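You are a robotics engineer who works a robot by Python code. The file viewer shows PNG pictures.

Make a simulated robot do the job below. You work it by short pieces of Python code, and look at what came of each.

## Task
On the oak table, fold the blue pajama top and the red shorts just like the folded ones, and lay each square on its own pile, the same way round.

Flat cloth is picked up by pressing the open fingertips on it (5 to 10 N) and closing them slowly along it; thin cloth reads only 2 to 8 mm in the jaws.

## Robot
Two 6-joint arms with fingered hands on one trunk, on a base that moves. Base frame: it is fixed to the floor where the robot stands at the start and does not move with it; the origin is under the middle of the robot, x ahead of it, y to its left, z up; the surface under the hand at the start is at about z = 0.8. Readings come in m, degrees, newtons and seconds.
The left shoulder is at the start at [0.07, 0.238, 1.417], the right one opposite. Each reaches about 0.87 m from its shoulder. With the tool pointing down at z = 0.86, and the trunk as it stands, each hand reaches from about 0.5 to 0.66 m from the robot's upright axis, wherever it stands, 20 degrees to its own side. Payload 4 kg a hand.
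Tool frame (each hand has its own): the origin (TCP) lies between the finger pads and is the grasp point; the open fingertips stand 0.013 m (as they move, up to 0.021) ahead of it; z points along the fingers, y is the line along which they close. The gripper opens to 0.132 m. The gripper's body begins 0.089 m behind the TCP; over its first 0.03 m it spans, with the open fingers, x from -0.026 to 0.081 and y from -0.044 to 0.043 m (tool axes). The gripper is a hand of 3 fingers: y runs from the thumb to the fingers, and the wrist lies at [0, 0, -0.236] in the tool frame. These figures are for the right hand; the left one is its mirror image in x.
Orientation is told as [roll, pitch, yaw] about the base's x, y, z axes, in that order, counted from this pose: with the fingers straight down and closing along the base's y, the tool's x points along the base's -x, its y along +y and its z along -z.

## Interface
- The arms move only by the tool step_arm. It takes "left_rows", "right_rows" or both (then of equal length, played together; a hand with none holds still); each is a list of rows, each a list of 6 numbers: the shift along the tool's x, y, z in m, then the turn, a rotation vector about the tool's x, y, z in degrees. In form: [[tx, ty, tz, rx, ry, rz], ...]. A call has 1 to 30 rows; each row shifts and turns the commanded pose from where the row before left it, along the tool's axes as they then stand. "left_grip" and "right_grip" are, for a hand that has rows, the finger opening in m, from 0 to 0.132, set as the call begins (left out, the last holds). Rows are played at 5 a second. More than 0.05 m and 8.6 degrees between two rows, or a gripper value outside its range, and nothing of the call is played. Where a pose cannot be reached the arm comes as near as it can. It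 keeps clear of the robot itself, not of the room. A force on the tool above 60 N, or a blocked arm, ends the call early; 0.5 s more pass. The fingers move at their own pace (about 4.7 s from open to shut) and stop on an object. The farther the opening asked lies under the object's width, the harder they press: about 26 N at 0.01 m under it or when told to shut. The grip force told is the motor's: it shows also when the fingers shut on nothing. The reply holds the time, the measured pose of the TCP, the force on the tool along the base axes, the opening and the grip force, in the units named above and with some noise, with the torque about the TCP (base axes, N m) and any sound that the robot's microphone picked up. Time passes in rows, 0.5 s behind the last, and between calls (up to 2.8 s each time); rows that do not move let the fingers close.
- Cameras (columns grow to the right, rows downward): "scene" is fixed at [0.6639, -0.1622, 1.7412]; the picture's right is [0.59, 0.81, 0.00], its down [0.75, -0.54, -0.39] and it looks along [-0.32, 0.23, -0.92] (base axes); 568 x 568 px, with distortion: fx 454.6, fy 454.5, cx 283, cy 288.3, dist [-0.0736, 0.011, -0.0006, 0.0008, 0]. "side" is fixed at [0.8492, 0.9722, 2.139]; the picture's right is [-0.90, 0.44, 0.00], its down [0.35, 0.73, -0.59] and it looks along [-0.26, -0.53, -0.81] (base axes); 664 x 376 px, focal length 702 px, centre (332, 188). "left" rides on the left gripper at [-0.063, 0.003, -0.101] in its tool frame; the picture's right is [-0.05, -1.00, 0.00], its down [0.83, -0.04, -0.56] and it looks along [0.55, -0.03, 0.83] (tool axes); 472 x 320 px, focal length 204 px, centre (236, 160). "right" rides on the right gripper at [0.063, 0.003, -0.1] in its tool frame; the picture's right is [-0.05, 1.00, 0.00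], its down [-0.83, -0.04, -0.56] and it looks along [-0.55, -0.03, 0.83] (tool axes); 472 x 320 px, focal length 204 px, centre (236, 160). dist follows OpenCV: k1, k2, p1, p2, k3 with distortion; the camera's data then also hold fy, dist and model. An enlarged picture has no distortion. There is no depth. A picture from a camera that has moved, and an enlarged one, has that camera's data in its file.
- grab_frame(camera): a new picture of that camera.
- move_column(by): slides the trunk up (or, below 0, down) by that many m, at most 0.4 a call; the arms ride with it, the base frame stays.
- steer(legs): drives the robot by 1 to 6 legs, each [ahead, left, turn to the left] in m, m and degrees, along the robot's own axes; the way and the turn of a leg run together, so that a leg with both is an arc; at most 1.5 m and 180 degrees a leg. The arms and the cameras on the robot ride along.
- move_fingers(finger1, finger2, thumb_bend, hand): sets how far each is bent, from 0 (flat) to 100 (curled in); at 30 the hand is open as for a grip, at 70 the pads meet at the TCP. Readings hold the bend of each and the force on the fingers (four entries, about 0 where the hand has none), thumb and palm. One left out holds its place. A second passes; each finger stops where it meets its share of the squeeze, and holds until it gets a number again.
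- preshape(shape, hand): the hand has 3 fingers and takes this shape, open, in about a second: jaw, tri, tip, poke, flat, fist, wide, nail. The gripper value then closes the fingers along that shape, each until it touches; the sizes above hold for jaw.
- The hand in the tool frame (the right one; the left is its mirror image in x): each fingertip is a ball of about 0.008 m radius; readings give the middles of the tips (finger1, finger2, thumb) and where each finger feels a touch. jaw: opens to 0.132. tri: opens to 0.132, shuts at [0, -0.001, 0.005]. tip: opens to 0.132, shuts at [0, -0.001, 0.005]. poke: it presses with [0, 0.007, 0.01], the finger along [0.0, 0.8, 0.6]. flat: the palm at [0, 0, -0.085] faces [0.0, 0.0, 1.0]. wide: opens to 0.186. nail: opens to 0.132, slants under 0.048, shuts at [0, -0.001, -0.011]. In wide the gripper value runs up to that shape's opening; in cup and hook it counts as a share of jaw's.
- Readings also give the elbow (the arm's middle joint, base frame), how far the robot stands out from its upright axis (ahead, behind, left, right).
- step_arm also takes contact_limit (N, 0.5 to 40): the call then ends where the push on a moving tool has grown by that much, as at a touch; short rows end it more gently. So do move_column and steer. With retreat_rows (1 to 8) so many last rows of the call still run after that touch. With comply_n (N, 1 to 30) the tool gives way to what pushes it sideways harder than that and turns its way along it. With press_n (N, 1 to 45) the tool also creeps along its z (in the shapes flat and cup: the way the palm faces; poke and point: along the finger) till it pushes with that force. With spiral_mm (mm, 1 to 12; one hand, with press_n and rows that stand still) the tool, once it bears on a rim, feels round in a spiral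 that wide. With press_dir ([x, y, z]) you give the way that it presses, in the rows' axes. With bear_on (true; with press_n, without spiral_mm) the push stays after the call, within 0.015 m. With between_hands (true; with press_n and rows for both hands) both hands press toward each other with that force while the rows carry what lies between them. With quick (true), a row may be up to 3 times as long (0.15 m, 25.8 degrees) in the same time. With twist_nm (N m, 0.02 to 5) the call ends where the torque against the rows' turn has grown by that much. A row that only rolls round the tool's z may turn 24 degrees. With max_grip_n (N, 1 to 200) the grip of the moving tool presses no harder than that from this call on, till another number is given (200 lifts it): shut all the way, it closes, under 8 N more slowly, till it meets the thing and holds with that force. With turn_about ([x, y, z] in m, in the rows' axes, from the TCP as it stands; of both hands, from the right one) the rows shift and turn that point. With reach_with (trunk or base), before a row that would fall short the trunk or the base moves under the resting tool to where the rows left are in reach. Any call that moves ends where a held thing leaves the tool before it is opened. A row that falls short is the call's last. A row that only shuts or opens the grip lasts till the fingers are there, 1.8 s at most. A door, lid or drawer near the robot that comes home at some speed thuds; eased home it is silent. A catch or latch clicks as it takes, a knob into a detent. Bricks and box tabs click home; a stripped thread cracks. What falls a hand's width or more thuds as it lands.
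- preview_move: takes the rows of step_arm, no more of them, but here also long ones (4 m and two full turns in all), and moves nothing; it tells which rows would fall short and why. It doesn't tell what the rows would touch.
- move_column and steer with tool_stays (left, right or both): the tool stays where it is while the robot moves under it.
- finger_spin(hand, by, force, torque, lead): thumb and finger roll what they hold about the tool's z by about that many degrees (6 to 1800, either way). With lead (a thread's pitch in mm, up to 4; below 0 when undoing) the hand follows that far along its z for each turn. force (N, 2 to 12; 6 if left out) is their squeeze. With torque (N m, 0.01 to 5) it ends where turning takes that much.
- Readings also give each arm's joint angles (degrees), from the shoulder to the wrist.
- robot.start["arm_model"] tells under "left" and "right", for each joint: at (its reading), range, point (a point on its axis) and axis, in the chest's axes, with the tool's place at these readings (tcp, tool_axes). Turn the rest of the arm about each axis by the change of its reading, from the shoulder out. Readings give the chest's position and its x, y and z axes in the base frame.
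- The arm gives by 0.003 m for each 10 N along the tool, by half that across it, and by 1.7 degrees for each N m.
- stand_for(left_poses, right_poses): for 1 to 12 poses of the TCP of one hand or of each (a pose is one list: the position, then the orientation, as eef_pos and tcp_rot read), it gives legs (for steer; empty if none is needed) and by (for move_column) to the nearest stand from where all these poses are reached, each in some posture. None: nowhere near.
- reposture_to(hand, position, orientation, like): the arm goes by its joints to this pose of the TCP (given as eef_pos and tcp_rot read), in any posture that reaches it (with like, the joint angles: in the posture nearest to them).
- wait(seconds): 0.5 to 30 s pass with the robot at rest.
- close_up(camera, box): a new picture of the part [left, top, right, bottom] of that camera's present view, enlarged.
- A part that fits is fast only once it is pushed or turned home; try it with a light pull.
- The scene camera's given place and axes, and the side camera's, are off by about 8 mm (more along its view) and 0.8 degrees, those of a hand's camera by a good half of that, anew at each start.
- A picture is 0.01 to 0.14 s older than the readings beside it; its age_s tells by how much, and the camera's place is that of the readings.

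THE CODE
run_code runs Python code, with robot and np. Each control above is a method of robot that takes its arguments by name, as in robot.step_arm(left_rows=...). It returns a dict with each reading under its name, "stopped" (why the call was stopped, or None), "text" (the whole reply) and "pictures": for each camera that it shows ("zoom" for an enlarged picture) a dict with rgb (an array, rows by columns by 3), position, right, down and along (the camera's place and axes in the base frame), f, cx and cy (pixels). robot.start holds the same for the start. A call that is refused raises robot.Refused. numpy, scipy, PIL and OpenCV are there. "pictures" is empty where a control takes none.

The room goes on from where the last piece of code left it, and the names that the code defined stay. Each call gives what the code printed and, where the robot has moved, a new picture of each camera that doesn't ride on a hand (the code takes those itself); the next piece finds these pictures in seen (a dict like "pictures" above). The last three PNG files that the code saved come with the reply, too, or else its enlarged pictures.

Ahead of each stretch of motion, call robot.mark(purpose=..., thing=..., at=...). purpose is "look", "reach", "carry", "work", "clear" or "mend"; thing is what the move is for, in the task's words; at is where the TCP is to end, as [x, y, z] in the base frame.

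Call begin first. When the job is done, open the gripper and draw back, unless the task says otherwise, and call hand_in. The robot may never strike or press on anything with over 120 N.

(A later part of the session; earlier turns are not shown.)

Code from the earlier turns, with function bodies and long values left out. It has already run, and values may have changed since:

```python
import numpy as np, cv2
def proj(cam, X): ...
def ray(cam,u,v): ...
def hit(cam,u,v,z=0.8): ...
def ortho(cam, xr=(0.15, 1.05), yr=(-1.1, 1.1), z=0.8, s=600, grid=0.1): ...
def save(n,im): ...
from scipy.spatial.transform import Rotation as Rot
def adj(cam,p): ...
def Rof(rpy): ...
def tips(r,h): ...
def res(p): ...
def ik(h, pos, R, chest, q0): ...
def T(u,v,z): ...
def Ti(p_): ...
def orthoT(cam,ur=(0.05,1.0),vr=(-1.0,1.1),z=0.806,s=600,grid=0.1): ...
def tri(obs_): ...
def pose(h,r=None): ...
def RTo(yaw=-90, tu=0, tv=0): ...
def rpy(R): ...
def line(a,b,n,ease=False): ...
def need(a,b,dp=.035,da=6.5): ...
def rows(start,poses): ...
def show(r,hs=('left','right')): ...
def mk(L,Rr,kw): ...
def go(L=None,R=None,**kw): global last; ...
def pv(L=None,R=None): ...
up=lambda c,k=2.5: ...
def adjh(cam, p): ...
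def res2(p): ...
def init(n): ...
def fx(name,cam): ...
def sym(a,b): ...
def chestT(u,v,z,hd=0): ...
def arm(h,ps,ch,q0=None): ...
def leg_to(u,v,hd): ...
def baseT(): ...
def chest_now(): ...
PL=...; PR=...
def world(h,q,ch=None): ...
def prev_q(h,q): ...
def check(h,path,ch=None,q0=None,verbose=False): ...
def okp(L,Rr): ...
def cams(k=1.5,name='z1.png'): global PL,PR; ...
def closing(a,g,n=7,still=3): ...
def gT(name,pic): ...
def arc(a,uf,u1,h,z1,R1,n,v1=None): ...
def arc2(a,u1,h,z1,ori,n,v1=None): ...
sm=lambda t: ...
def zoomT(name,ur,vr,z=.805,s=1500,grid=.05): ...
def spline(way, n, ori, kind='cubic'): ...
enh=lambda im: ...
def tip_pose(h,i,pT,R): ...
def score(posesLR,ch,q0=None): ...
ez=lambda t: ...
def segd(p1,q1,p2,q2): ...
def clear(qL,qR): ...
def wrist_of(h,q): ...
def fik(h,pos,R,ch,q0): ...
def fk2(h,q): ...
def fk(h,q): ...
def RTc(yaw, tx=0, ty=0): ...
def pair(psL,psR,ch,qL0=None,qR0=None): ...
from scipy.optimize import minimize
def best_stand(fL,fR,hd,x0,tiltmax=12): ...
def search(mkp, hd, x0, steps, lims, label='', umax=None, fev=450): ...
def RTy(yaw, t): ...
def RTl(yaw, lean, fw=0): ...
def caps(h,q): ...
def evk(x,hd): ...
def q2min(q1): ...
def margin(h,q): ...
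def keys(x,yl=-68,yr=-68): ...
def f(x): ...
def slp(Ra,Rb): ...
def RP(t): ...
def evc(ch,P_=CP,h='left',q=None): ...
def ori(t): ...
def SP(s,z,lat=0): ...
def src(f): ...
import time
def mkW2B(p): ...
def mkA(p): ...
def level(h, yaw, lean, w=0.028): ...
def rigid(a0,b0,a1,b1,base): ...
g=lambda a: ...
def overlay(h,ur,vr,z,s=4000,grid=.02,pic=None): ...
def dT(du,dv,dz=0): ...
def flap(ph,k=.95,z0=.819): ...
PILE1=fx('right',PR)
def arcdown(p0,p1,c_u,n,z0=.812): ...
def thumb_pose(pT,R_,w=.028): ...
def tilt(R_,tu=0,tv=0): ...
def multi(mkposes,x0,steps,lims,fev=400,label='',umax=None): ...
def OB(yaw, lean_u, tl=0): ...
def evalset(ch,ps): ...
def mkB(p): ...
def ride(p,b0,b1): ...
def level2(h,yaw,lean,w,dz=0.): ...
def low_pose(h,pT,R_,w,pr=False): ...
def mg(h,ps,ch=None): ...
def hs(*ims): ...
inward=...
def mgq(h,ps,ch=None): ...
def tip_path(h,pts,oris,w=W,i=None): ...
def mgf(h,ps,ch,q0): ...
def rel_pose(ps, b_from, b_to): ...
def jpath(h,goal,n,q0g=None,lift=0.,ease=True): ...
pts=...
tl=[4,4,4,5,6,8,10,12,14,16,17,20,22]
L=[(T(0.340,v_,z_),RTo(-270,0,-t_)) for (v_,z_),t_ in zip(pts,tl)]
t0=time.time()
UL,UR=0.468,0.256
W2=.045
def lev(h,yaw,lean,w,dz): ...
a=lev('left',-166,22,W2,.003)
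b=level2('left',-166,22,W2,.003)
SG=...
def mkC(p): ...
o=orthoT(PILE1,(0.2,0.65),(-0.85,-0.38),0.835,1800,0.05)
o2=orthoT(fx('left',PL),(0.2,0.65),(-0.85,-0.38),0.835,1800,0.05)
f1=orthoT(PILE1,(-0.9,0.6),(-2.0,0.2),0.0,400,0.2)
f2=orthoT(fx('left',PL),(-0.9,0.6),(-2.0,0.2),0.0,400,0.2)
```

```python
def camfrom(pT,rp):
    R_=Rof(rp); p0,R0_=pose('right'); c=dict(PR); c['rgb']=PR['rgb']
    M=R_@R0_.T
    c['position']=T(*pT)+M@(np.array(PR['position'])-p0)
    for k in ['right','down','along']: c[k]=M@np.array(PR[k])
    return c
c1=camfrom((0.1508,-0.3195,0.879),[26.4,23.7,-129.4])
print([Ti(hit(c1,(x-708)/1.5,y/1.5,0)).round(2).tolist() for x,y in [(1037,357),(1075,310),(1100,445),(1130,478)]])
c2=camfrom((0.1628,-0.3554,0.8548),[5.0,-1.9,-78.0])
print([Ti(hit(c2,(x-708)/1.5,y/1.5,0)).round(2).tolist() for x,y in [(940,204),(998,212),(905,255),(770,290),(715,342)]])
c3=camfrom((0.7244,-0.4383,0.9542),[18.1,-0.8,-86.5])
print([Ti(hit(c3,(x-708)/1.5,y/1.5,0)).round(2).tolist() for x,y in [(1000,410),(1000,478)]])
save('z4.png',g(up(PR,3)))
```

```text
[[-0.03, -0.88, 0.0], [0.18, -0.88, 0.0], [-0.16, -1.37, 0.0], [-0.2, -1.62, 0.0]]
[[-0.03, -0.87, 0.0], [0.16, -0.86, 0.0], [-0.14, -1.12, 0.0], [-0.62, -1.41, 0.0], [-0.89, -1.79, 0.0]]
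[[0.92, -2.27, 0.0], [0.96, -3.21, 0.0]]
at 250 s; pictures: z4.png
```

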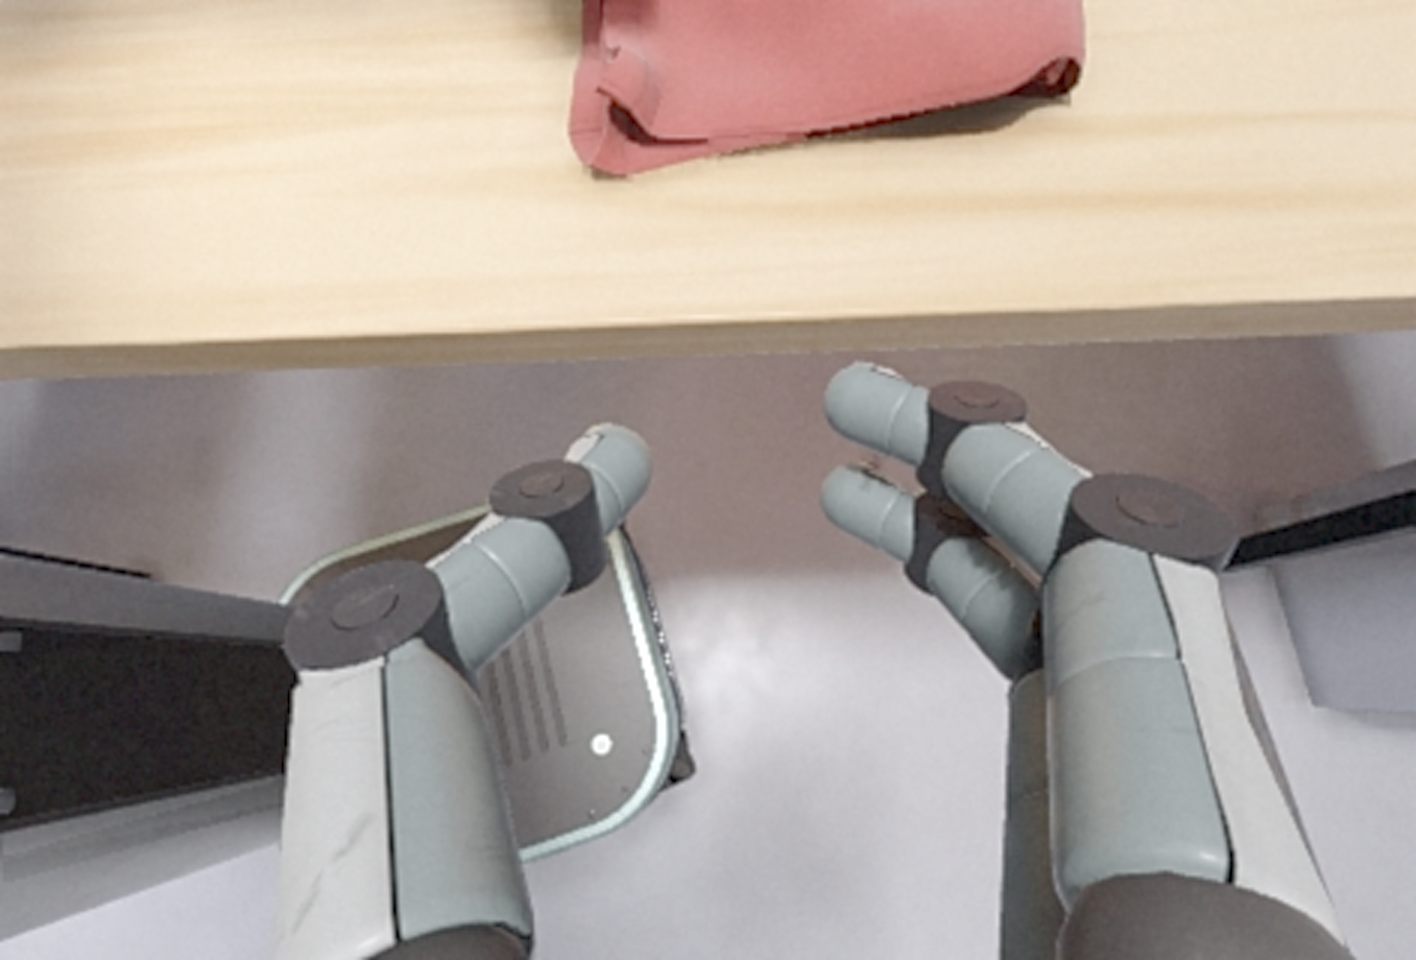

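```python
cL=fx('left',PL)
def hitv(c,x,y,v):
    d=Ti(c['position']+ray(c,x,y))-Ti(c['position']); p=Ti(c['position']); return p+d*(v-p[1])/d[1]
print([hitv(cL,x/3,y/3,-.875).round(2).tolist() for x,y in [(428,712),(388,880),(622,760),(608,955)]])
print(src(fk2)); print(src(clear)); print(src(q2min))
```

```text
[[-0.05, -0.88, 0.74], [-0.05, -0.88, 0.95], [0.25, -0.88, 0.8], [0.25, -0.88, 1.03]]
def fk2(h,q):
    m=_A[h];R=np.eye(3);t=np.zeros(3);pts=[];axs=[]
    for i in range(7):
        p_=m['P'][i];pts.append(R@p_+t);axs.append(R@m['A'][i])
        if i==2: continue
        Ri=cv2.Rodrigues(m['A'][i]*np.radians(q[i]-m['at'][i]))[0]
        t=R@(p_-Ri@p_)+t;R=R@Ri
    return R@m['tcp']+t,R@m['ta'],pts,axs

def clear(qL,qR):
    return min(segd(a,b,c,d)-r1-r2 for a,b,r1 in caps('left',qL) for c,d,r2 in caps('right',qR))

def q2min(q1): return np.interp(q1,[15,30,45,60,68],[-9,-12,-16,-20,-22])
at 250 s; pictures: none, as the robot has not moved
```

```python
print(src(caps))
def pillar(qR,ch):
    Rc=Rot.from_euler('z',ch[3],degrees=True).as_matrix(); pts=fk2('right',qR)[2]; tcp=fk2('right',qR)[0]
    segs=[(pts[1],pts[3],.075),(pts[3],pts[5],.065),(pts[5],tcp+(pts[5]-tcp)*.2,.06)]; best=9
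    for a,b,r in segs:
        for t in np.linspace(0,1,6):
            p=Ti(Rc@(a+(b-a)*t)+np.array(ch[:3])); du=max(-.06-p[0],0,p[0]-.27); dv=max(p[1]+.865,0)
            best=min(best,np.hypot(du,dv)-r)
    return best
VL,VR=-0.509,-0.721
def OD(dy,lean,tu): return tilt(RTl(-90+dy,lean),tu)
def mkD(p):
    o=[]
    for (u_,z_),k in zip([(0.62,1.055),(0.47,0.985),(0.325,0.86),(0.255,0.865)],[0,.5,1,1]):
        tu=p[0]+(p[1]-p[0])*k
        o.append(((T(u_,VL,z_),OD(5,p[2]+(p[3]-p[2])*k,tu)),(T(u_,VR,z_),OD(5,-(p[4]+(p[5]-p[4])*k),tu))))
    return o
def multiD(mk_,x0,steps,lims,fev=400,zfix=None):
    lims=np.array(lims,float); Q={}
    def ev(x):
        x=x.copy(); x[4:]=np.clip(x[4:],lims[:,0],lims[:,1]); x[2]=zfix or np.clip(x[2],110,149)
        ch=chestT(x[0]/100,x[1]/100,x[2]/100,x[3]); rs=[]
        for k,(a_,b_) in enumerate(mk_(x[4:])):
            r=pair(a_,b_,ch,*Q.get(k,([20,-3,0,90,20,-70,0],[20,-3,0,90,10,-70,0]))); pc=pillar(r[2],ch); rs.append((min(r[0],(pc-.02)*200),r[1],r[2],r[3],pc))
            if r[0]>-8: Q[k]=(r[1],r[2])
        return x,rs
    def f(x):
        xc,rs=ev(x); s_=np.array([r[0] for r in rs]); return -s_.min()-.05*s_.mean()+.05*np.abs(x-xc).sum()
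    x0=np.array(x0,float)
    for k in range(3):
        r=minimize(f,x0,method='Nelder-Mead',options=dict(maxfev=fev,initial_simplex=np.vstack([x0,x0+np.diag(np.r_[3,3,4,5,steps])/(1+k*.5)])));x0=ev(r.x)[0]
    x,rs=ev(x0); print(x.round(1).tolist())
    for r in rs: print('   ',round(r[0],1),r[1].round().astype(int).tolist(),r[2].round().astype(int).tolist(),round(r[3],3),'pillar',round(r[4],3))
    return x
t0=time.time()
for x0 in [[-14,-50,138,-3,35,55,35,38,5,3],[-17,-45,135,-12,35,55,30,35,15,8]]:
    xD=multiD(mkD,x0,[6]*6,[(15,45),(48,60),(10,42),(10,42),(0,40),(0,40)],fev=350)
print(time.time()-t0)
```

```text
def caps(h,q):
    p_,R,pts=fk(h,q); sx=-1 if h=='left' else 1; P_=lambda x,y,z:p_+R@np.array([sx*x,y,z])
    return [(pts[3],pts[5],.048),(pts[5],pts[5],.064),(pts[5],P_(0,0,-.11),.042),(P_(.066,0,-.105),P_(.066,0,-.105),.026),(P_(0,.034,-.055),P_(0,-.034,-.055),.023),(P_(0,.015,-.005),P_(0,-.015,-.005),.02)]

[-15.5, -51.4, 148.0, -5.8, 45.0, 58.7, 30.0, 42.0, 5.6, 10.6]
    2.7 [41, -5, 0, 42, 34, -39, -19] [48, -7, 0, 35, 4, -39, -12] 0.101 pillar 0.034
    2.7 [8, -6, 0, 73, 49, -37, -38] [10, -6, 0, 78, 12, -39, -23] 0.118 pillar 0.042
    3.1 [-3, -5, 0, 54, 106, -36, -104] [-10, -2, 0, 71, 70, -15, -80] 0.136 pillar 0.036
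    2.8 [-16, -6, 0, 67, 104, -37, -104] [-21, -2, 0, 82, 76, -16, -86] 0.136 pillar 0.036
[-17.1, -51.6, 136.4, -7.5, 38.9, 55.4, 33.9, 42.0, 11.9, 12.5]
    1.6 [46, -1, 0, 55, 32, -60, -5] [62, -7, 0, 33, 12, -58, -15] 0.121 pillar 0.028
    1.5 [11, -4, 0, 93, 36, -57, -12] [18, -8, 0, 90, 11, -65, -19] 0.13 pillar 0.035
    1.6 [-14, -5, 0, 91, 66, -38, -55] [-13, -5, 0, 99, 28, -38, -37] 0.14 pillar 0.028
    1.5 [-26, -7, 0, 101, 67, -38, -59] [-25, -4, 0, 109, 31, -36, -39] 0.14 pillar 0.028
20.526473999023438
at 250 s; pictures: none, as the robot has not moved
```

```python
def mkD(p):
    o=[]
    for (u_,z_),k in zip([(0.60,1.055),(0.47,0.985),(0.325,0.86),(0.275,0.90)],[0,.5,1,1]):
        tuL=p[0]+(p[1]-p[0])*k; tuR=p[6]+(p[7]-p[6])*k
        o.append(((T(u_,VL,z_),OD(5,p[2]+(p[3]-p[2])*k,tuL)),(T(u_,VR,z_),OD(5,-(p[4]+(p[5]-p[4])*k),tuR))))
    return o
t0=time.time()
for x0,zf in [([-14,-50,148,-6,30,38,30,40,5,8,35,42],None),([-17,-46,142,-14,25,36,30,42,12,8,38,45],None)]:
    xD=multiD(mkD,x0,[6]*8,[(15,45),(35,48),(10,45),(10,45),(0,40),(0,40),(15,48),(35,48)],fev=450,zfix=zf)
def mkC1(p):
    return mkC(p)
for cz in [1.3015,1.25,1.2]:
    best=max(((min(min(e[0],e[2]) for e in evalset(chestT(.055,bv,cz,hd),mkC([14,25,13,27]))),bv,hd) for bv in [.27,.285,.30,.315,.33] for hd in [-46,-49,-52,-55]))
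    print(cz,best)
print(time.time()-t0)
```

```text
[-13.7, -50.9, 149.0, -6.5, 30.3, 38.7, 29.4, 45.0, 10.7, 8.6, 38.8, 40.9]
    3.3 [40, -5, 0, 49, 25, -55, -3] [43, -5, 0, 45, 12, -52, -17] 0.111 pillar 0.037
    3.2 [11, -5, 0, 75, 37, -52, -15] [13, -6, 0, 78, 10, -54, -19] 0.125 pillar 0.041
    4.5 [-5, -4, 0, 63, 73, -40, -59] [-9, -4, 0, 79, 18, -34, -29] 0.138 pillar 0.043
    3.3 [-17, -6, 0, 83, 64, -43, -50] [-20, -4, 0, 97, 17, -40, -27] 0.138 pillar 0.043
[-17.9, -50.5, 142.8, -7.5, 28.9, 35.1, 28.8, 45.0, 10.8, 10.0, 43.8, 43.0]
    3.6 [51, -4, 0, 40, 24, -59, 1] [52, -6, 0, 38, 13, -49, -19] 0.112 pillar 0.038
    3.5 [19, -4, 0, 77, 33, -61, -5] [20, -6, 0, 78, 11, -58, -19] 0.127 pillar 0.043
    3.6 [-3, -3, 0, 77, 57, -47, -35] [-5, -5, 0, 86, 17, -43, -27] 0.142 pillar 0.038
    3.6 [-15, -5, 0, 94, 50, -51, -28] [-15, -5, 0, 103, 16, -50, -26] 0.142 pillar 0.038
1.3015 (1.0, 0.27, -49)
1.25 (2.7, 0.27, -46)
1.2 (4.7, 0.3, -49)
24.731404304504395
at 250 s; pictures: none, as the robot has not moved
```

```python
W2=.04; CS=(0.054,0.305,-49.3); DZ=0.11
OLc=lev('left',-166,24,W2,.004); ORc=lev('right',-167,-26,W2,.004)
hL=thumb_pose((0.463,-0.126,0.812),OLc,W2); hR=thumb_pose((0.256,-0.122,0.812),ORc,W2)
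chC=chestT(CS[0],CS[1],1.3015-DZ,CS[2])
print(evalset(chC,[(hL,hR),((inward(hL,.016),OLc),(inward(hR,.016),ORc)),((hL[0]+[0,0,.05],OLc),(hR[0]+[0,0,.05],ORc))]))
HV=.045
preL=rel_pose((hL[0]+[0,0,HV+DZ],OLc),baseT(),CS); preR=rel_pose((hR[0]+[0,0,HV+DZ],tilt(ORc,4)),baseT(),CS)
n=14; L=jpath('left',preL,n,[50,-12,0,48,17,-103,-12]); Rr=jpath('right',preR,n,[9,-2,0,117,20,-109,38])
print([Ti(p[0]).round(3).tolist() for p in L]); print([Ti(p[0]).round(3).tolist() for p in Rr])
check('left',L);check('right',Rr); print(okp(L,Rr))
```

```text
[(2.9, 4, 6.0, 2, 0.13), (5.1, 2, 3.6, 2, 0.129), (6.1, 4, -1.1, 6, 0.13)]
[[0.348, 0.014, 0.874], [0.353, -0.007, 0.863], [0.357, -0.032, 0.854], [0.357, -0.06, 0.847], [0.353, -0.091, 0.843], [0.344, -0.123, 0.844], [0.331, -0.155, 0.85], [0.314, -0.186, 0.862], [0.294, -0.213, 0.877], [0.273, -0.235, 0.896], [0.252, -0.253, 0.916], [0.232, -0.265, 0.937], [0.214, -0.273, 0.956], [0.2, -0.277, 0.972]]
[[0.042, -0.028, 0.884], [0.041, -0.038, 0.886], [0.04, -0.049, 0.889], [0.038, -0.062, 0.893], [0.036, -0.076, 0.898], [0.034, -0.091, 0.904], [0.031, -0.106, 0.911], [0.028, -0.121, 0.919], [0.024, -0.136, 0.928], [0.02, -0.149, 0.937], [0.017, -0.162, 0.947], [0.013, -0.173, 0.956], [0.01, -0.183, 0.964], [0.007, -0.19, 0.972]]
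left margin (5.6, 13, 2) bad [] end [  57.  -14.    0.   43.   17. -105.  -11.]
right margin (4.5, 13, 6) bad [] end [  10.    2.    0.  121.   28. -110.   43.]
every row is in reach
True
at 250 s; pictures: scene, side
```

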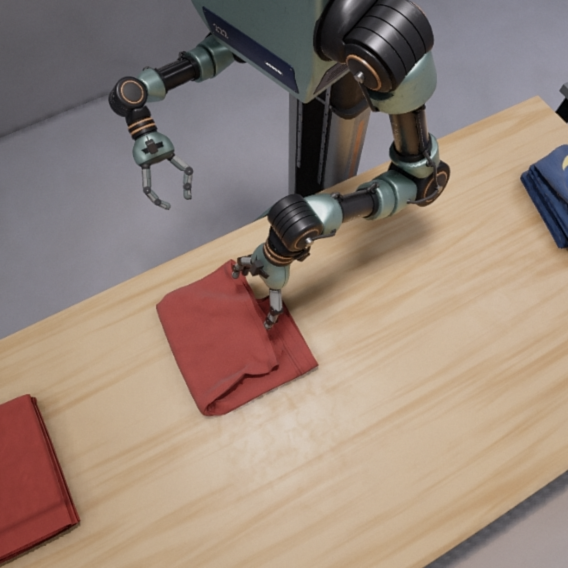

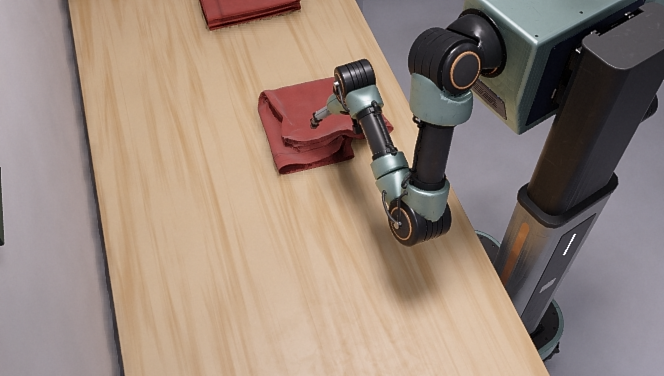

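```python
L=[(np.r_[p[0][:2],0.884+(0.972-0.884)*((i+1)/n)**1.3],p[1]) for i,p in enumerate(L)]; L[-1]=preL
check('left',L)
robot.mark(purpose='reach',thing='red shorts',at=(hL[0]+[0,0,HV]).tolist())
if okp(L,Rr):
    go(L,Rr,left_grip=W2,right_grip=W2)
    last=robot.steer(legs=[leg_to(*CS)]); show(last); print(baseT(),last['stopped'])
    last=robot.move_column(by=-DZ); show(last)
    cams(); print([[Ti(t_).round(3).tolist() for t_ in tips(last,h)] for h in ['left','right']])
    save('o1.png',hs(g(overlay('left',(.39,.55),(-.22,-.06),.818)),g(overlay('right',(.18,.34),(-.22,-.06),.818))))
```

```text
left margin (5.6, 13, 2) bad [] end [  57.  -14.    0.   43.   17. -105.  -11.]
every row is in reach
Traceback (most recent call last):
  File "code147", line 6, in <module>
    go(L,Rr,left_grip=W2,right_grip=W2)
    ~~^^^^^^^^^^^^^^^^^^^^^^^^^^^^^^^^^
  File "code10", line 42, in go
    last=robot.step_arm(**mk(L,R,kw)); show(last); return last
Refused: row 5 steps farther than a row can; nothing moved
at 250 s; pictures: scene, side
```

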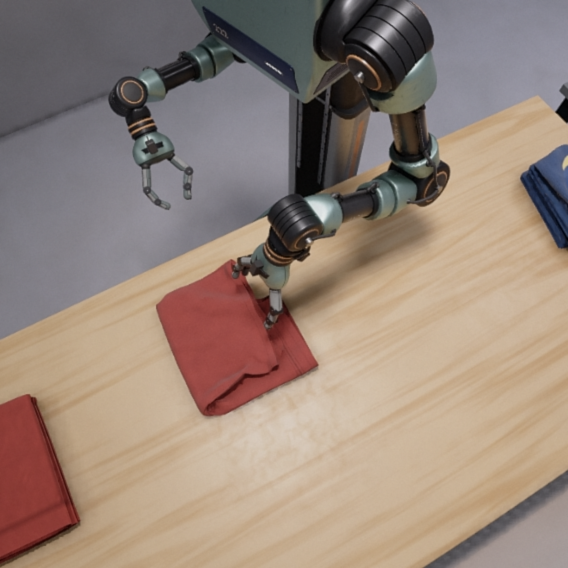

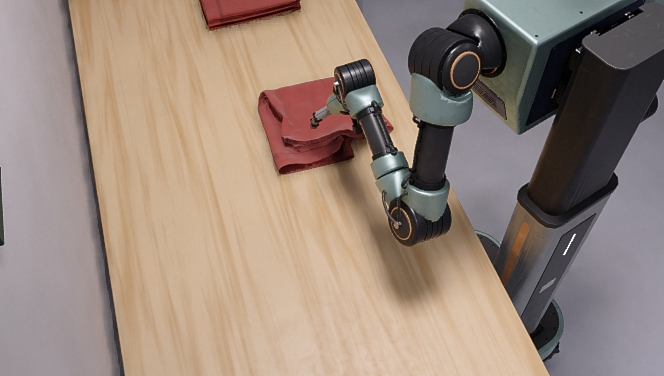

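```python
n=17; L=jpath('left',preL,n,[50,-12,0,48,17,-103,-12]); Rr=jpath('right',preR,n,[9,-2,0,117,20,-109,38])
L=[(np.r_[p[0][:2],0.884+(0.972-0.884)*((i+1)/n)**1.3],p[1]) for i,p in enumerate(L)]; L[-1]=preL
rows=np.array(mk(L,Rr,{})['left_rows']); print(np.linalg.norm(rows[:,:3],axis=1).max(),np.linalg.norm(rows[:,3:],axis=1).max())
if okp(L,Rr):
    go(L,Rr,left_grip=W2,right_grip=W2)
    last=robot.steer(legs=[leg_to(*CS)]); show(last); print(baseT(),last['stopped'])
    last=robot.move_column(by=-DZ); show(last)
    cams(); print([[Ti(t_).round(3).tolist() for t_ in tips(last,h)] for h in ['left','right']])
    save('o1.png',hs(g(overlay('left',(.39,.55),(-.22,-.06),.818)),g(overlay('right',(.18,.34),(-.22,-.06),.818))))
```

```text
0.02924029872657631 7.19502785606017
Traceback (most recent call last):
  File "code148", line 5, in <module>
    if okp(L,Rr):
       ~~~^^^^^^
  File "code20", line 15, in okp
    r=robot.preview_move(**mk(L,Rr,{})); print(r['text'].split('\nleft fingertips')[0].split('\nright fingertips')[0]); return 'fall short' not in r['text']
                           ~~^^^^^^^^^
  File "code10", line 37, in mk
    if L is not None: kw['left_rows']=rows(pose('left'),L)
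                                      ~~~~^^^^^^^^^^^^^^^^
TypeError: 'numpy.ndarray' object is not callable
at 250 s; pictures: none, as the robot has not moved
```

```python
old_rows=rows.copy()
def rows(start,path):
    p,R_=start; o=[]
    for p2,R2 in path:
        o.append(np.r_[R_.T@(np.array(p2)-p),np.degrees(Rot.from_matrix(R_.T@R2).as_rotvec())].tolist()); p,R_=np.array(p2),R2
    return o
dev=np.abs(np.array(rows(pose('left'),L))-old_rows).max(); print('deviation',dev); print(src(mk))
if dev<1e-3 and okp(L,Rr):
    go(L,Rr,left_grip=W2,right_grip=W2)
    last=robot.steer(legs=[leg_to(*CS)]); show(last); print(baseT(),last['stopped'])
    last=robot.move_column(by=-DZ); show(last)
    cams(); print([[Ti(t_).round(3).tolist() for t_ in tips(last,h)] for h in ['left','right']])
    save('o1.png',hs(g(overlay('left',(.39,.55),(-.22,-.06),.818)),g(overlay('right',(.18,.34),(-.22,-.06),.818))))
```

```text
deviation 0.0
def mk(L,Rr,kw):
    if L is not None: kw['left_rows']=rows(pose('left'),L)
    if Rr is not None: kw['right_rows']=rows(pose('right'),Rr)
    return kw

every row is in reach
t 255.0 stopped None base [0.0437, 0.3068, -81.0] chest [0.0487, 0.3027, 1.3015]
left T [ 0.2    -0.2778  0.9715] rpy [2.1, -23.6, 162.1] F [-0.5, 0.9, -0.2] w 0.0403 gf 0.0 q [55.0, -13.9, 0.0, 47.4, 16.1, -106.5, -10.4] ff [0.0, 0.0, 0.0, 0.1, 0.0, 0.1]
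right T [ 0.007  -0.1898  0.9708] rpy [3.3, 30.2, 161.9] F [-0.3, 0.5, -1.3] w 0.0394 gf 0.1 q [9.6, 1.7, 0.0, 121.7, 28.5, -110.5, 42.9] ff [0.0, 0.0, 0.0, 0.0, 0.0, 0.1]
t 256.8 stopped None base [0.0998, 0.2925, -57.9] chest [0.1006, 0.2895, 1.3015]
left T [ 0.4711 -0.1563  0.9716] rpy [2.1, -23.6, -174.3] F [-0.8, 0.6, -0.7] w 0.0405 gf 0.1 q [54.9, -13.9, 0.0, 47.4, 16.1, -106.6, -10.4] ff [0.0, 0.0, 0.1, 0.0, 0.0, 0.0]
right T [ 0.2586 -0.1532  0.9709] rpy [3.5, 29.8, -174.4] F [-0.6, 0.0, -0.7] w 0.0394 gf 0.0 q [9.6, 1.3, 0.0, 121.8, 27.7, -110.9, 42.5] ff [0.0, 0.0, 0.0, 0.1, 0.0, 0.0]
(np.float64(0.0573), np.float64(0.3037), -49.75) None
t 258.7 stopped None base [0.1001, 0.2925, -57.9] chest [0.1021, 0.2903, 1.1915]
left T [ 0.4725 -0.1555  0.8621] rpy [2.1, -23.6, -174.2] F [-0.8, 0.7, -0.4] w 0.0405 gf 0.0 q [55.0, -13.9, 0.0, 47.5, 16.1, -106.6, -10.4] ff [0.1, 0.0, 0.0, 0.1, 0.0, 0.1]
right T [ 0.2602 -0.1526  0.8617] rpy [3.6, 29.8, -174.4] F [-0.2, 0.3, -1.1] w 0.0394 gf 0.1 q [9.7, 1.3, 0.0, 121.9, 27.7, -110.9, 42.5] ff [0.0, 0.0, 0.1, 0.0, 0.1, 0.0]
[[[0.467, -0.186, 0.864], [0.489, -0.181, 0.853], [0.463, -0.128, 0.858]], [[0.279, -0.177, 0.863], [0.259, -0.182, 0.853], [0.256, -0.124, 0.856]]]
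at 259 s; pictures: scene, side, z1.png, o1.png
```

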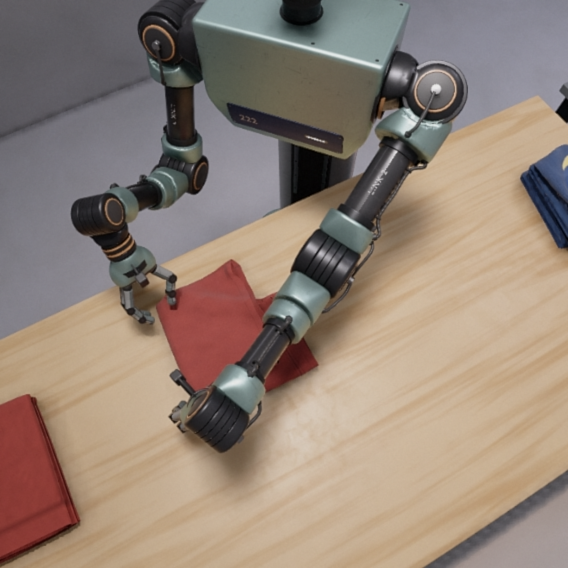

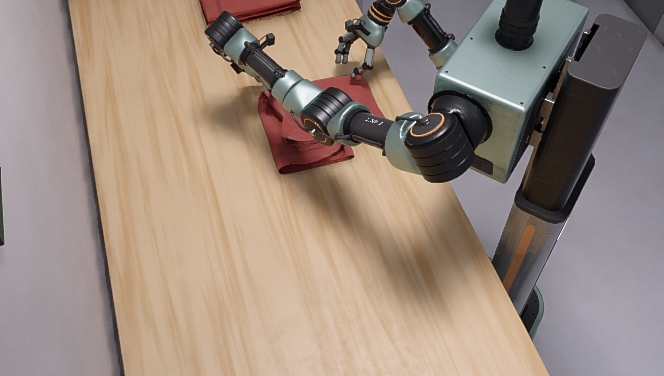

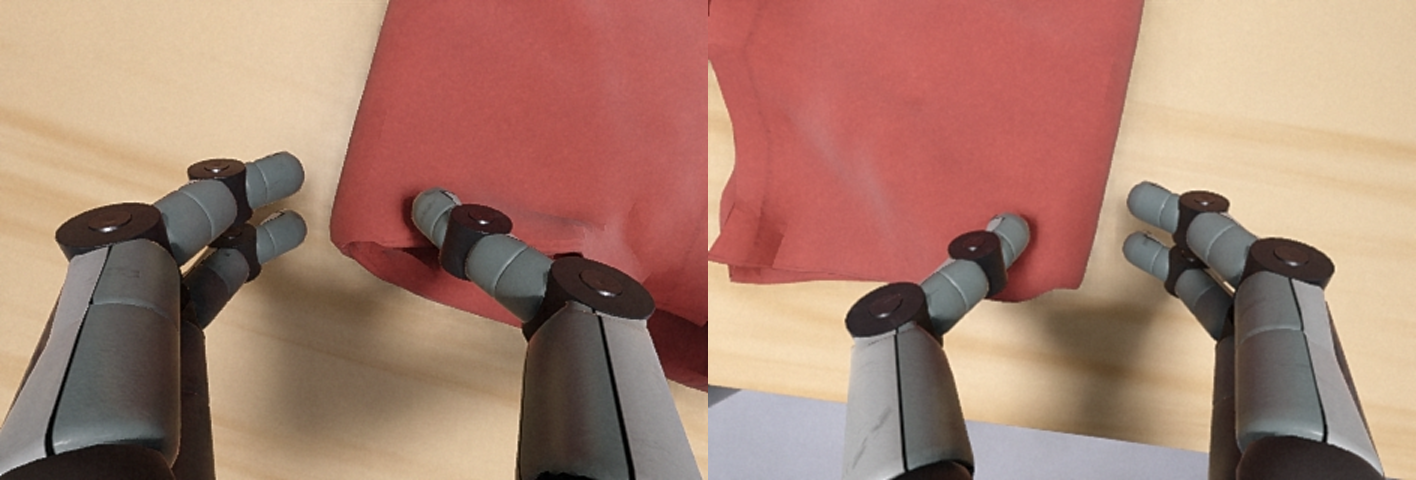

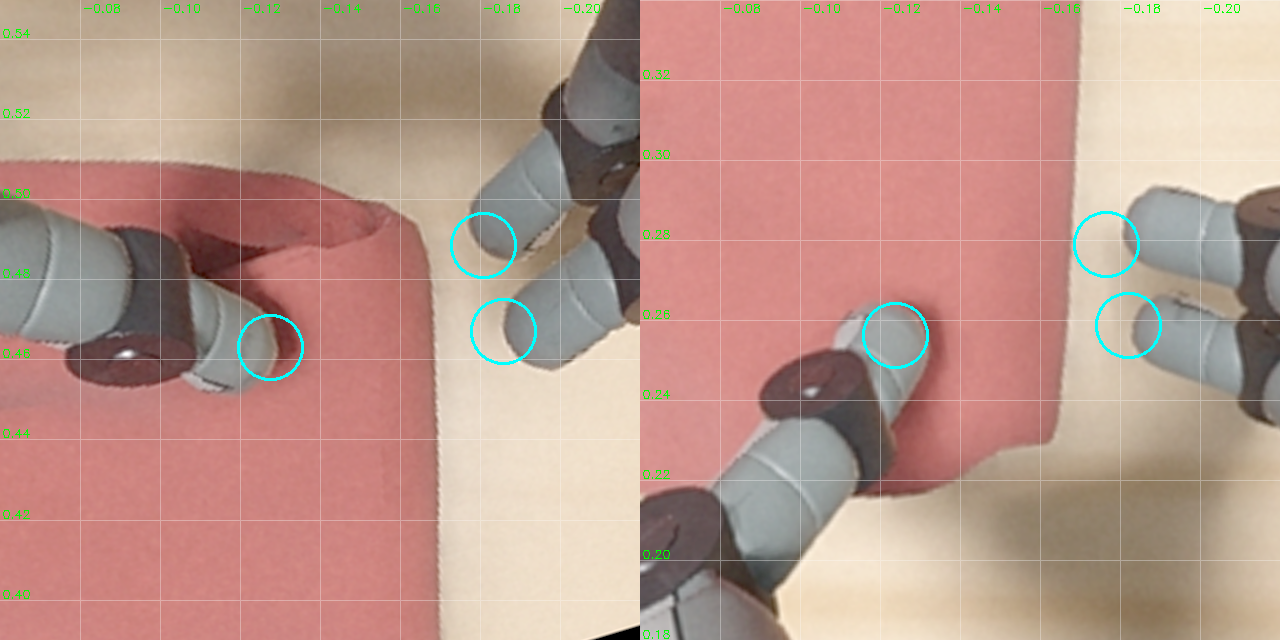

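```python
aL=pose('left');aR=pose('right')
gL=low_pose('left',(0.486,-0.179,0.813),OLc,W2,1); gR=low_pose('right',(0.257,-0.178,0.813),tilt(ORc,1),W2,1)
L=line(aL,gL,4,True); Rr=line(aR,gR,4,True); check('left',L);check('right',Rr)
robot.mark(purpose='reach',thing='red shorts',at=gL[0].tolist())
if okp(L,Rr):
    go(L,Rr); aL=pose('left');aR=pose('right')
    go([aL]*4,[aR]*4,press_n=7)
    print([[Ti(t_).round(3).tolist() for t_ in tips(last,h)] for h in ['left','right']])
    if all(3<abs(last[h+'_force'][2])<12 for h in ['left','right']):
        aL=pose('left');aR=pose('right')
        go(closing(aL,(inward(aL,.015),aL[1]),7,3),closing(aR,(inward(aR,.015),aR[1]),7,3),press_n=7,left_grip=0,right_grip=0)
        print([[Ti(t_).round(3).tolist() for t_ in tips(last,h)] for h in ['left','right']])
    cams()
    z=robot.close_up(camera='left',box=[180,70,330,220])['pictures']['zoom']; z2=robot.close_up(camera='right',box=[170,70,320,220])['pictures']['zoom']
    save('z2.png',hs(g(up(z,2)),g(up(z2,2))))
```

```text
left [[0.465, -0.184, 0.823], [0.486, -0.179, 0.813], [0.461, -0.126, 0.817]]
right [[0.278, -0.173, 0.824], [0.257, -0.178, 0.813], [0.255, -0.12, 0.817]]
left margin (5.4, 2, 2) bad [] end [  54.  -13.    0.   42.   16. -101.  -13.]
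right margin (4.5, 0, 6) bad [] end [   7.   -3.    0.  117.   21. -108.   37.]
every row is in reach
t 260.0 stopped None base [0.1, 0.2925, -57.9] chest [0.102, 0.2908, 1.1917]
left T [ 0.47   -0.1543  0.8218] rpy [1.5, -24.1, -174.1] F [-1.1, 0.6, 2.6] w 0.0403 gf 0.1 q [54.2, -13.5, 0.0, 41.5, 16.1, -100.9, -12.5] ff [0.0, 0.1, 0.0, 0.1, 0.0, 0.0]
right T [ 0.2594 -0.1484  0.8223] rpy [2.8, 27.1, -174.7] F [0.1, 0.2, 2.2] w 0.0394 gf 0.2 q [6.8, -1.6, 0.0, 118.2, 22.1, -107.9, 37.8] ff [0.0, 0.0, 0.1, 0.0, 0.0, 0.1]
t 261.3 stopped None base [0.1, 0.2925, -57.9] chest [0.1014, 0.2913, 1.1916]
left T [ 0.4692 -0.1548  0.8205] rpy [1.5, -24.0, -174.1] F [0.9, 0.2, 6.5] w 0.0407 gf 0.1 q [54.3, -13.5, 0.0, 40.9, 16.0, -100.4, -12.5] ff [0.1, 0.0, 0.0, 0.0, 0.1, 0.0]
right T [ 0.26   -0.1485  0.8215] rpy [2.7, 27.1, -174.7] F [-1.7, -0.3, 6.4] w 0.0383 gf 0.0 q [7.0, -1.6, 0.0, 117.8, 22.1, -107.8, 37.7] ff [0.1, 0.0, 0.0, 0.1, 0.0, 0.0]
[[[0.464, -0.185, 0.822], [0.485, -0.18, 0.812], [0.46, -0.127, 0.816]], [[0.279, -0.172, 0.822], [0.258, -0.178, 0.812], [0.256, -0.121, 0.816]]]
t 263.9 stopped None base [0.1, 0.2925, -57.9] chest [0.1013, 0.2913, 1.1915]
left T [ 0.4639 -0.1413  0.821 ] rpy [2.0, -24.3, -174.2] F [-1.9, -1.6, 6.3] w 0.0075 gf 26.1 q [49.4, -13.6, 0.0, 50.0, 15.6, -104.4, -12.1] ff [0.0, 0.0, 0.0, 0.1, 0.1, 0.1]
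right T [ 0.2585 -0.134   0.8208] rpy [2.8, 27.2, -174.8] F [0.5, -1.3, 7.6] w 0.0134 gf 26.2 q [4.8, -4.4, 0.0, 120.2, 19.3, -108.4, 36.5] ff [0.0, 0.0, 0.0, 0.1, 0.1, 0.0]
[[[0.453, -0.147, 0.822], [0.474, -0.145, 0.812], [0.459, -0.126, 0.818]], [[0.272, -0.136, 0.823], [0.251, -0.145, 0.814], [0.256, -0.12, 0.819]]]
at 264 s; pictures: scene, side, z1.png, z2.png
```

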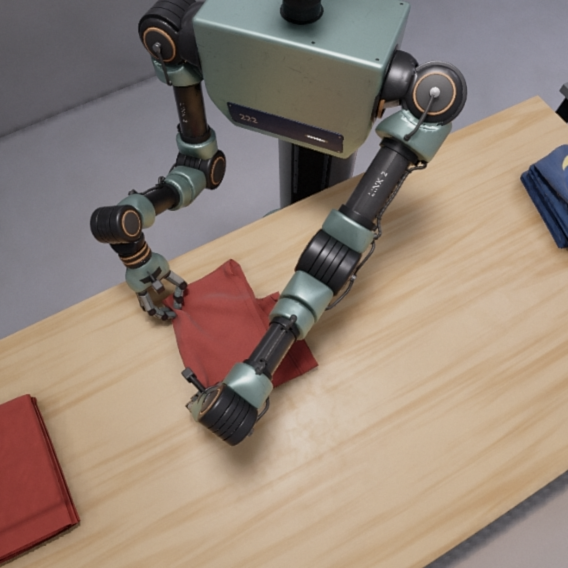

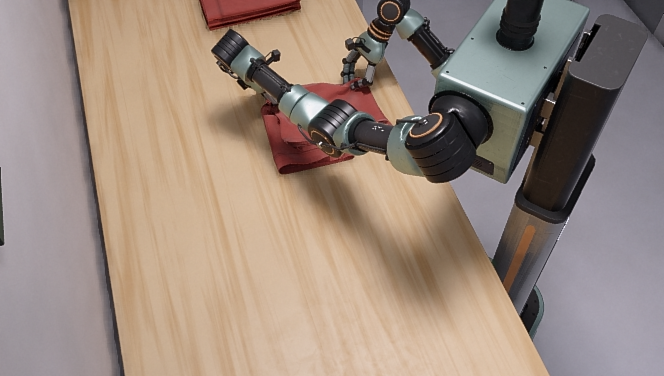

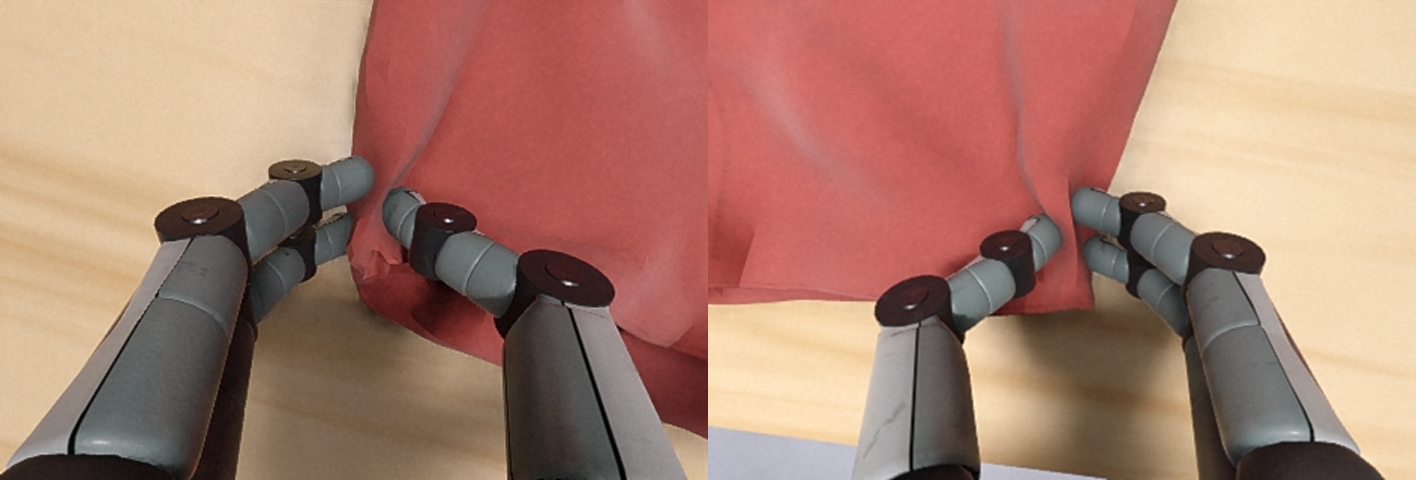

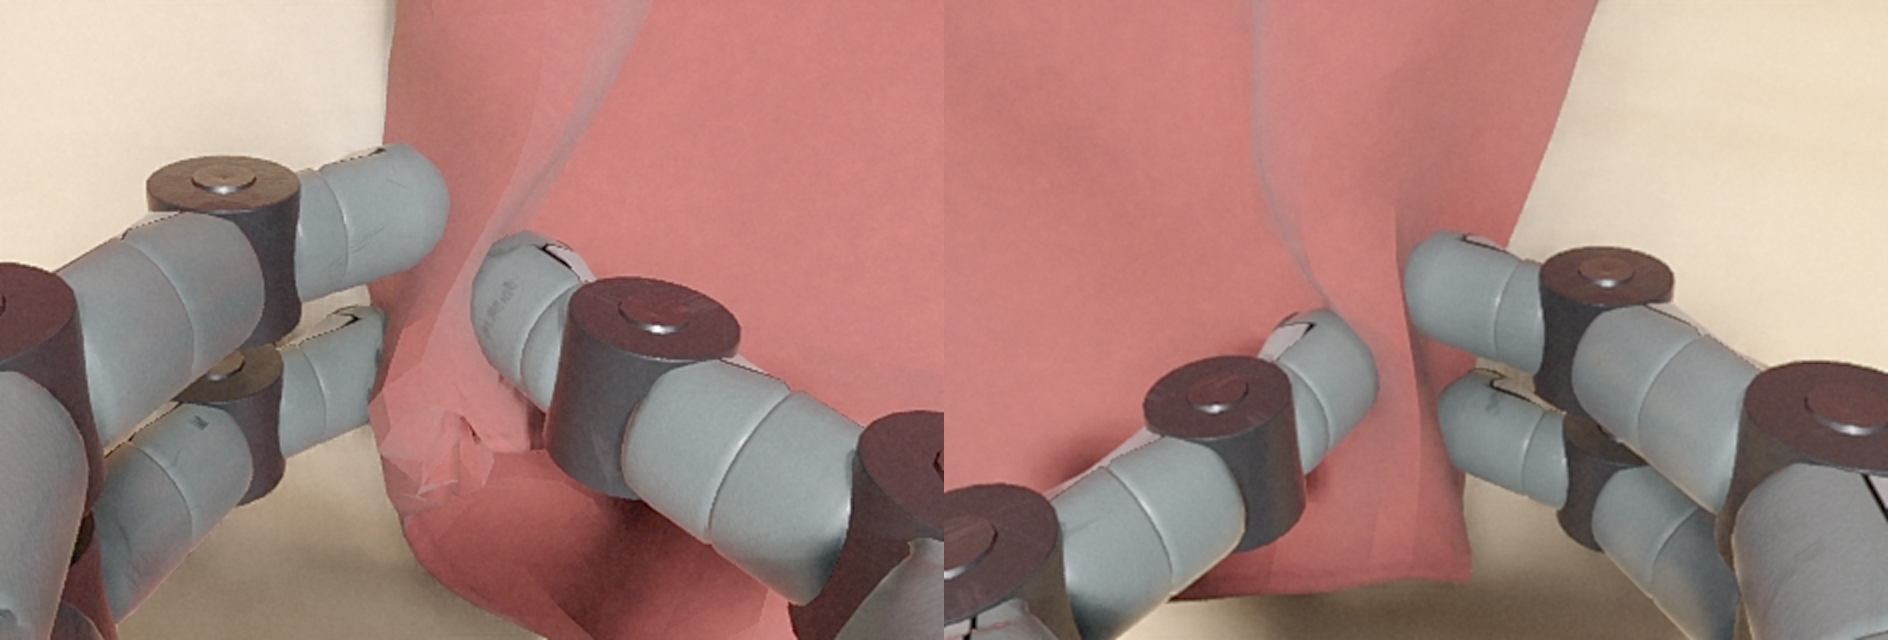

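```python
robot.mark(purpose='carry',thing='red shorts',at=(pose('left')[0]+[0,0,.30]).tolist())
last=robot.move_column(by=0.12); show(last); cams()
z=robot.close_up(camera='scene',box=[125,240,335,450])['pictures']['zoom']; save('z3.png',g(up(z,1.7)))
z2=robot.close_up(camera='side',box=[225,20,415,185])['pictures']['zoom']; save('z4.png',g(up(z2,1.8)))
```

```text
t 266.0 stopped None base [0.1, 0.2925, -57.9] chest [0.1025, 0.2897, 1.3116]
left T [ 0.4644 -0.1402  0.9355] rpy [1.8, -24.2, -174.1] F [-1.6, 0.6, -0.6] w 0.0068 gf 26.2 q [48.7, -13.6, 0.0, 50.3, 15.3, -104.2, -12.3] ff [0.0, 0.1, 0.1, 0.0, 0.0, 0.1]
right T [ 0.258  -0.1343  0.9363] rpy [2.6, 26.9, -174.9] F [0.0, 0.6, -1.5] w 0.0106 gf 26.2 q [4.3, -4.4, 0.0, 120.0, 19.0, -108.0, 36.2] ff [0.0, 0.0, 0.1, 0.1, 0.0, 0.0]
at 266 s; pictures: scene, side, z1.png, z3.png, z4.png
```

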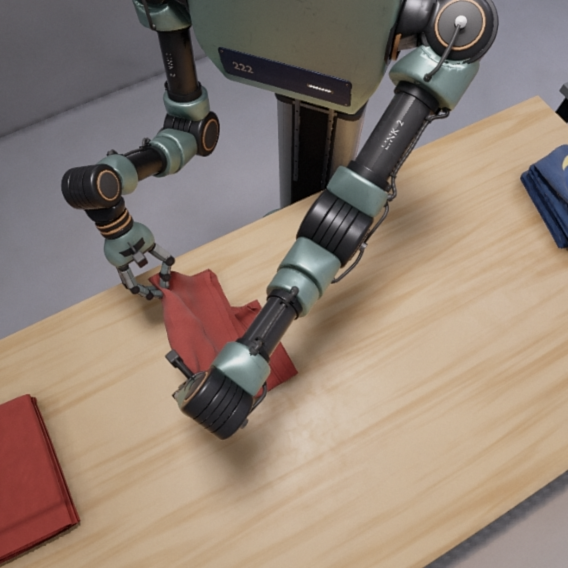

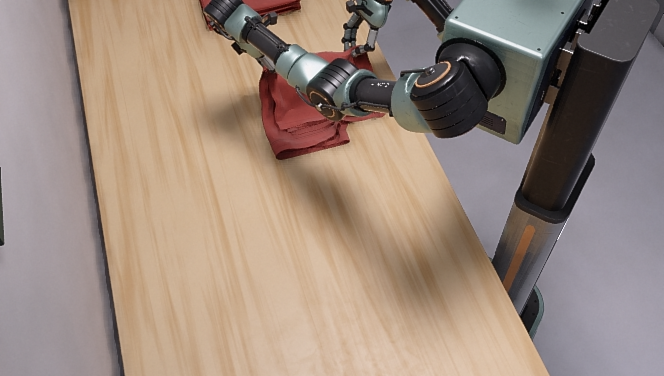

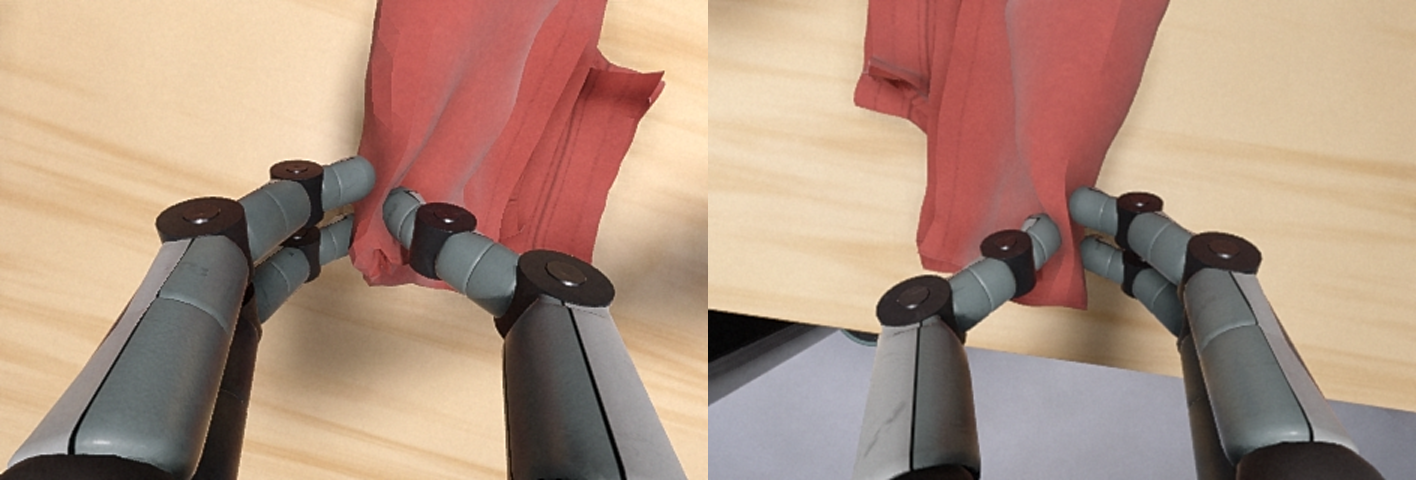

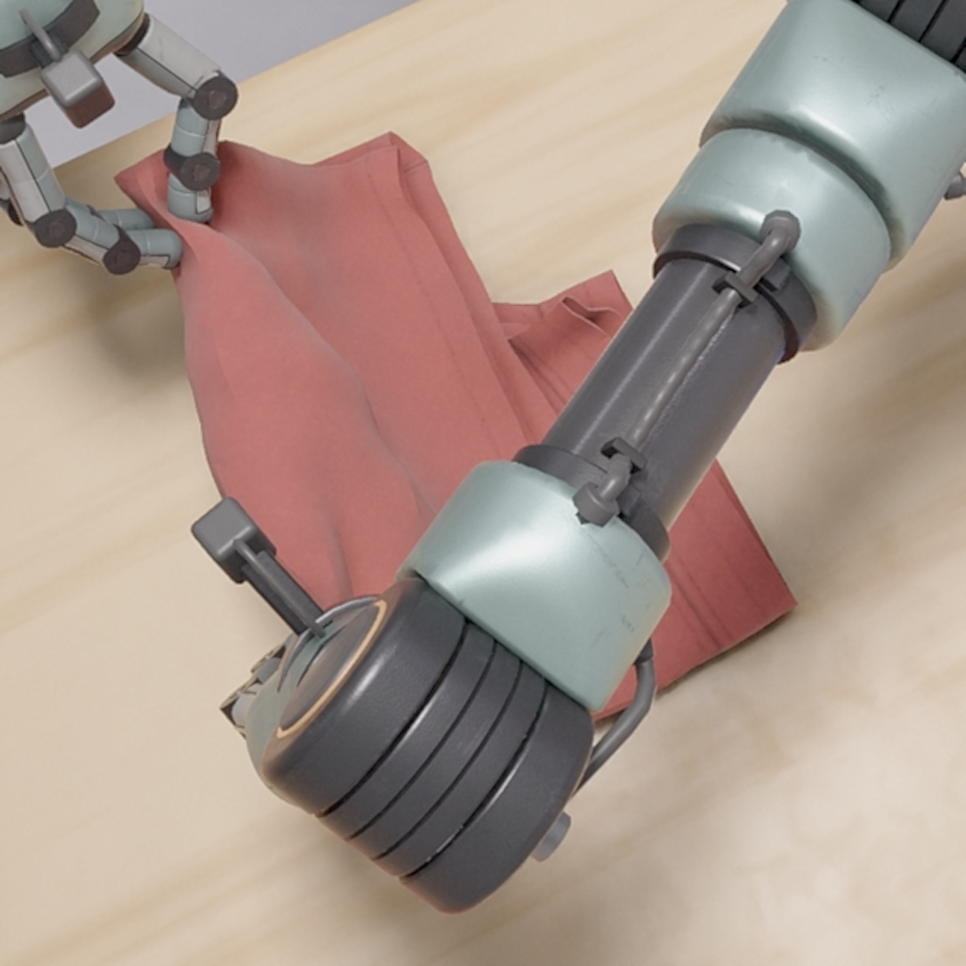

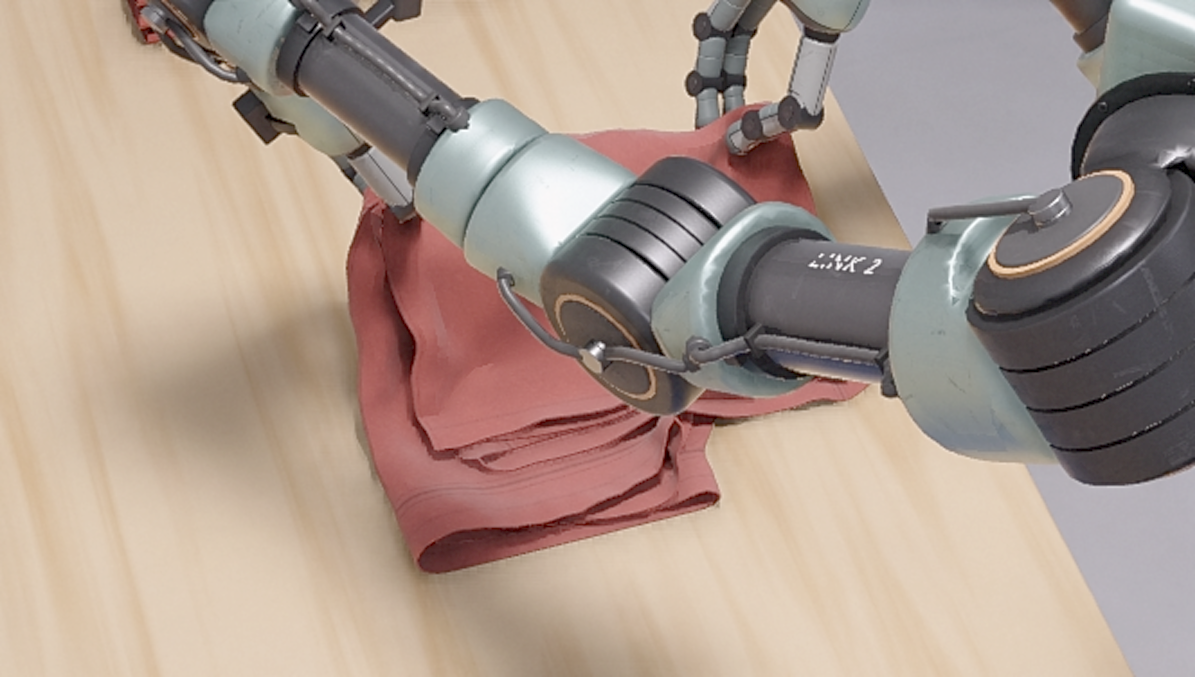

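```python
last=robot.move_column(by=0.178); show(last); cams()
z=robot.close_up(camera='scene',box=[85,240,335,490])['pictures']['zoom']; save('z3.png',g(up(z,1.7)))
z2=robot.close_up(camera='side',box=[205,0,415,165])['pictures']['zoom']; save('z4.png',g(up(z2,1.8)))
```

```text
t 269.0 stopped None base [0.1, 0.2925, -57.9] chest [0.1028, 0.2892, 1.4893]
left T [ 0.4653 -0.1408  1.1136] rpy [1.7, -24.2, -174.1] F [-2.0, 0.7, -1.7] w 0.0068 gf 25.6 q [48.9, -13.6, 0.0, 50.1, 15.3, -104.2, -12.3] ff [0.1, 0.0, 0.1, 0.1, 0.0, 0.0]
right T [ 0.2586 -0.1341  1.1142] rpy [2.6, 26.9, -174.9] F [0.0, 0.7, -2.1] w 0.0103 gf 25.8 q [4.3, -4.5, 0.0, 120.1, 18.9, -108.1, 36.1] ff [0.1, 0.1, 0.0, 0.0, 0.0, 0.0]
at 273 s; pictures: scene, side, z1.png, z3.png, z4.png
```

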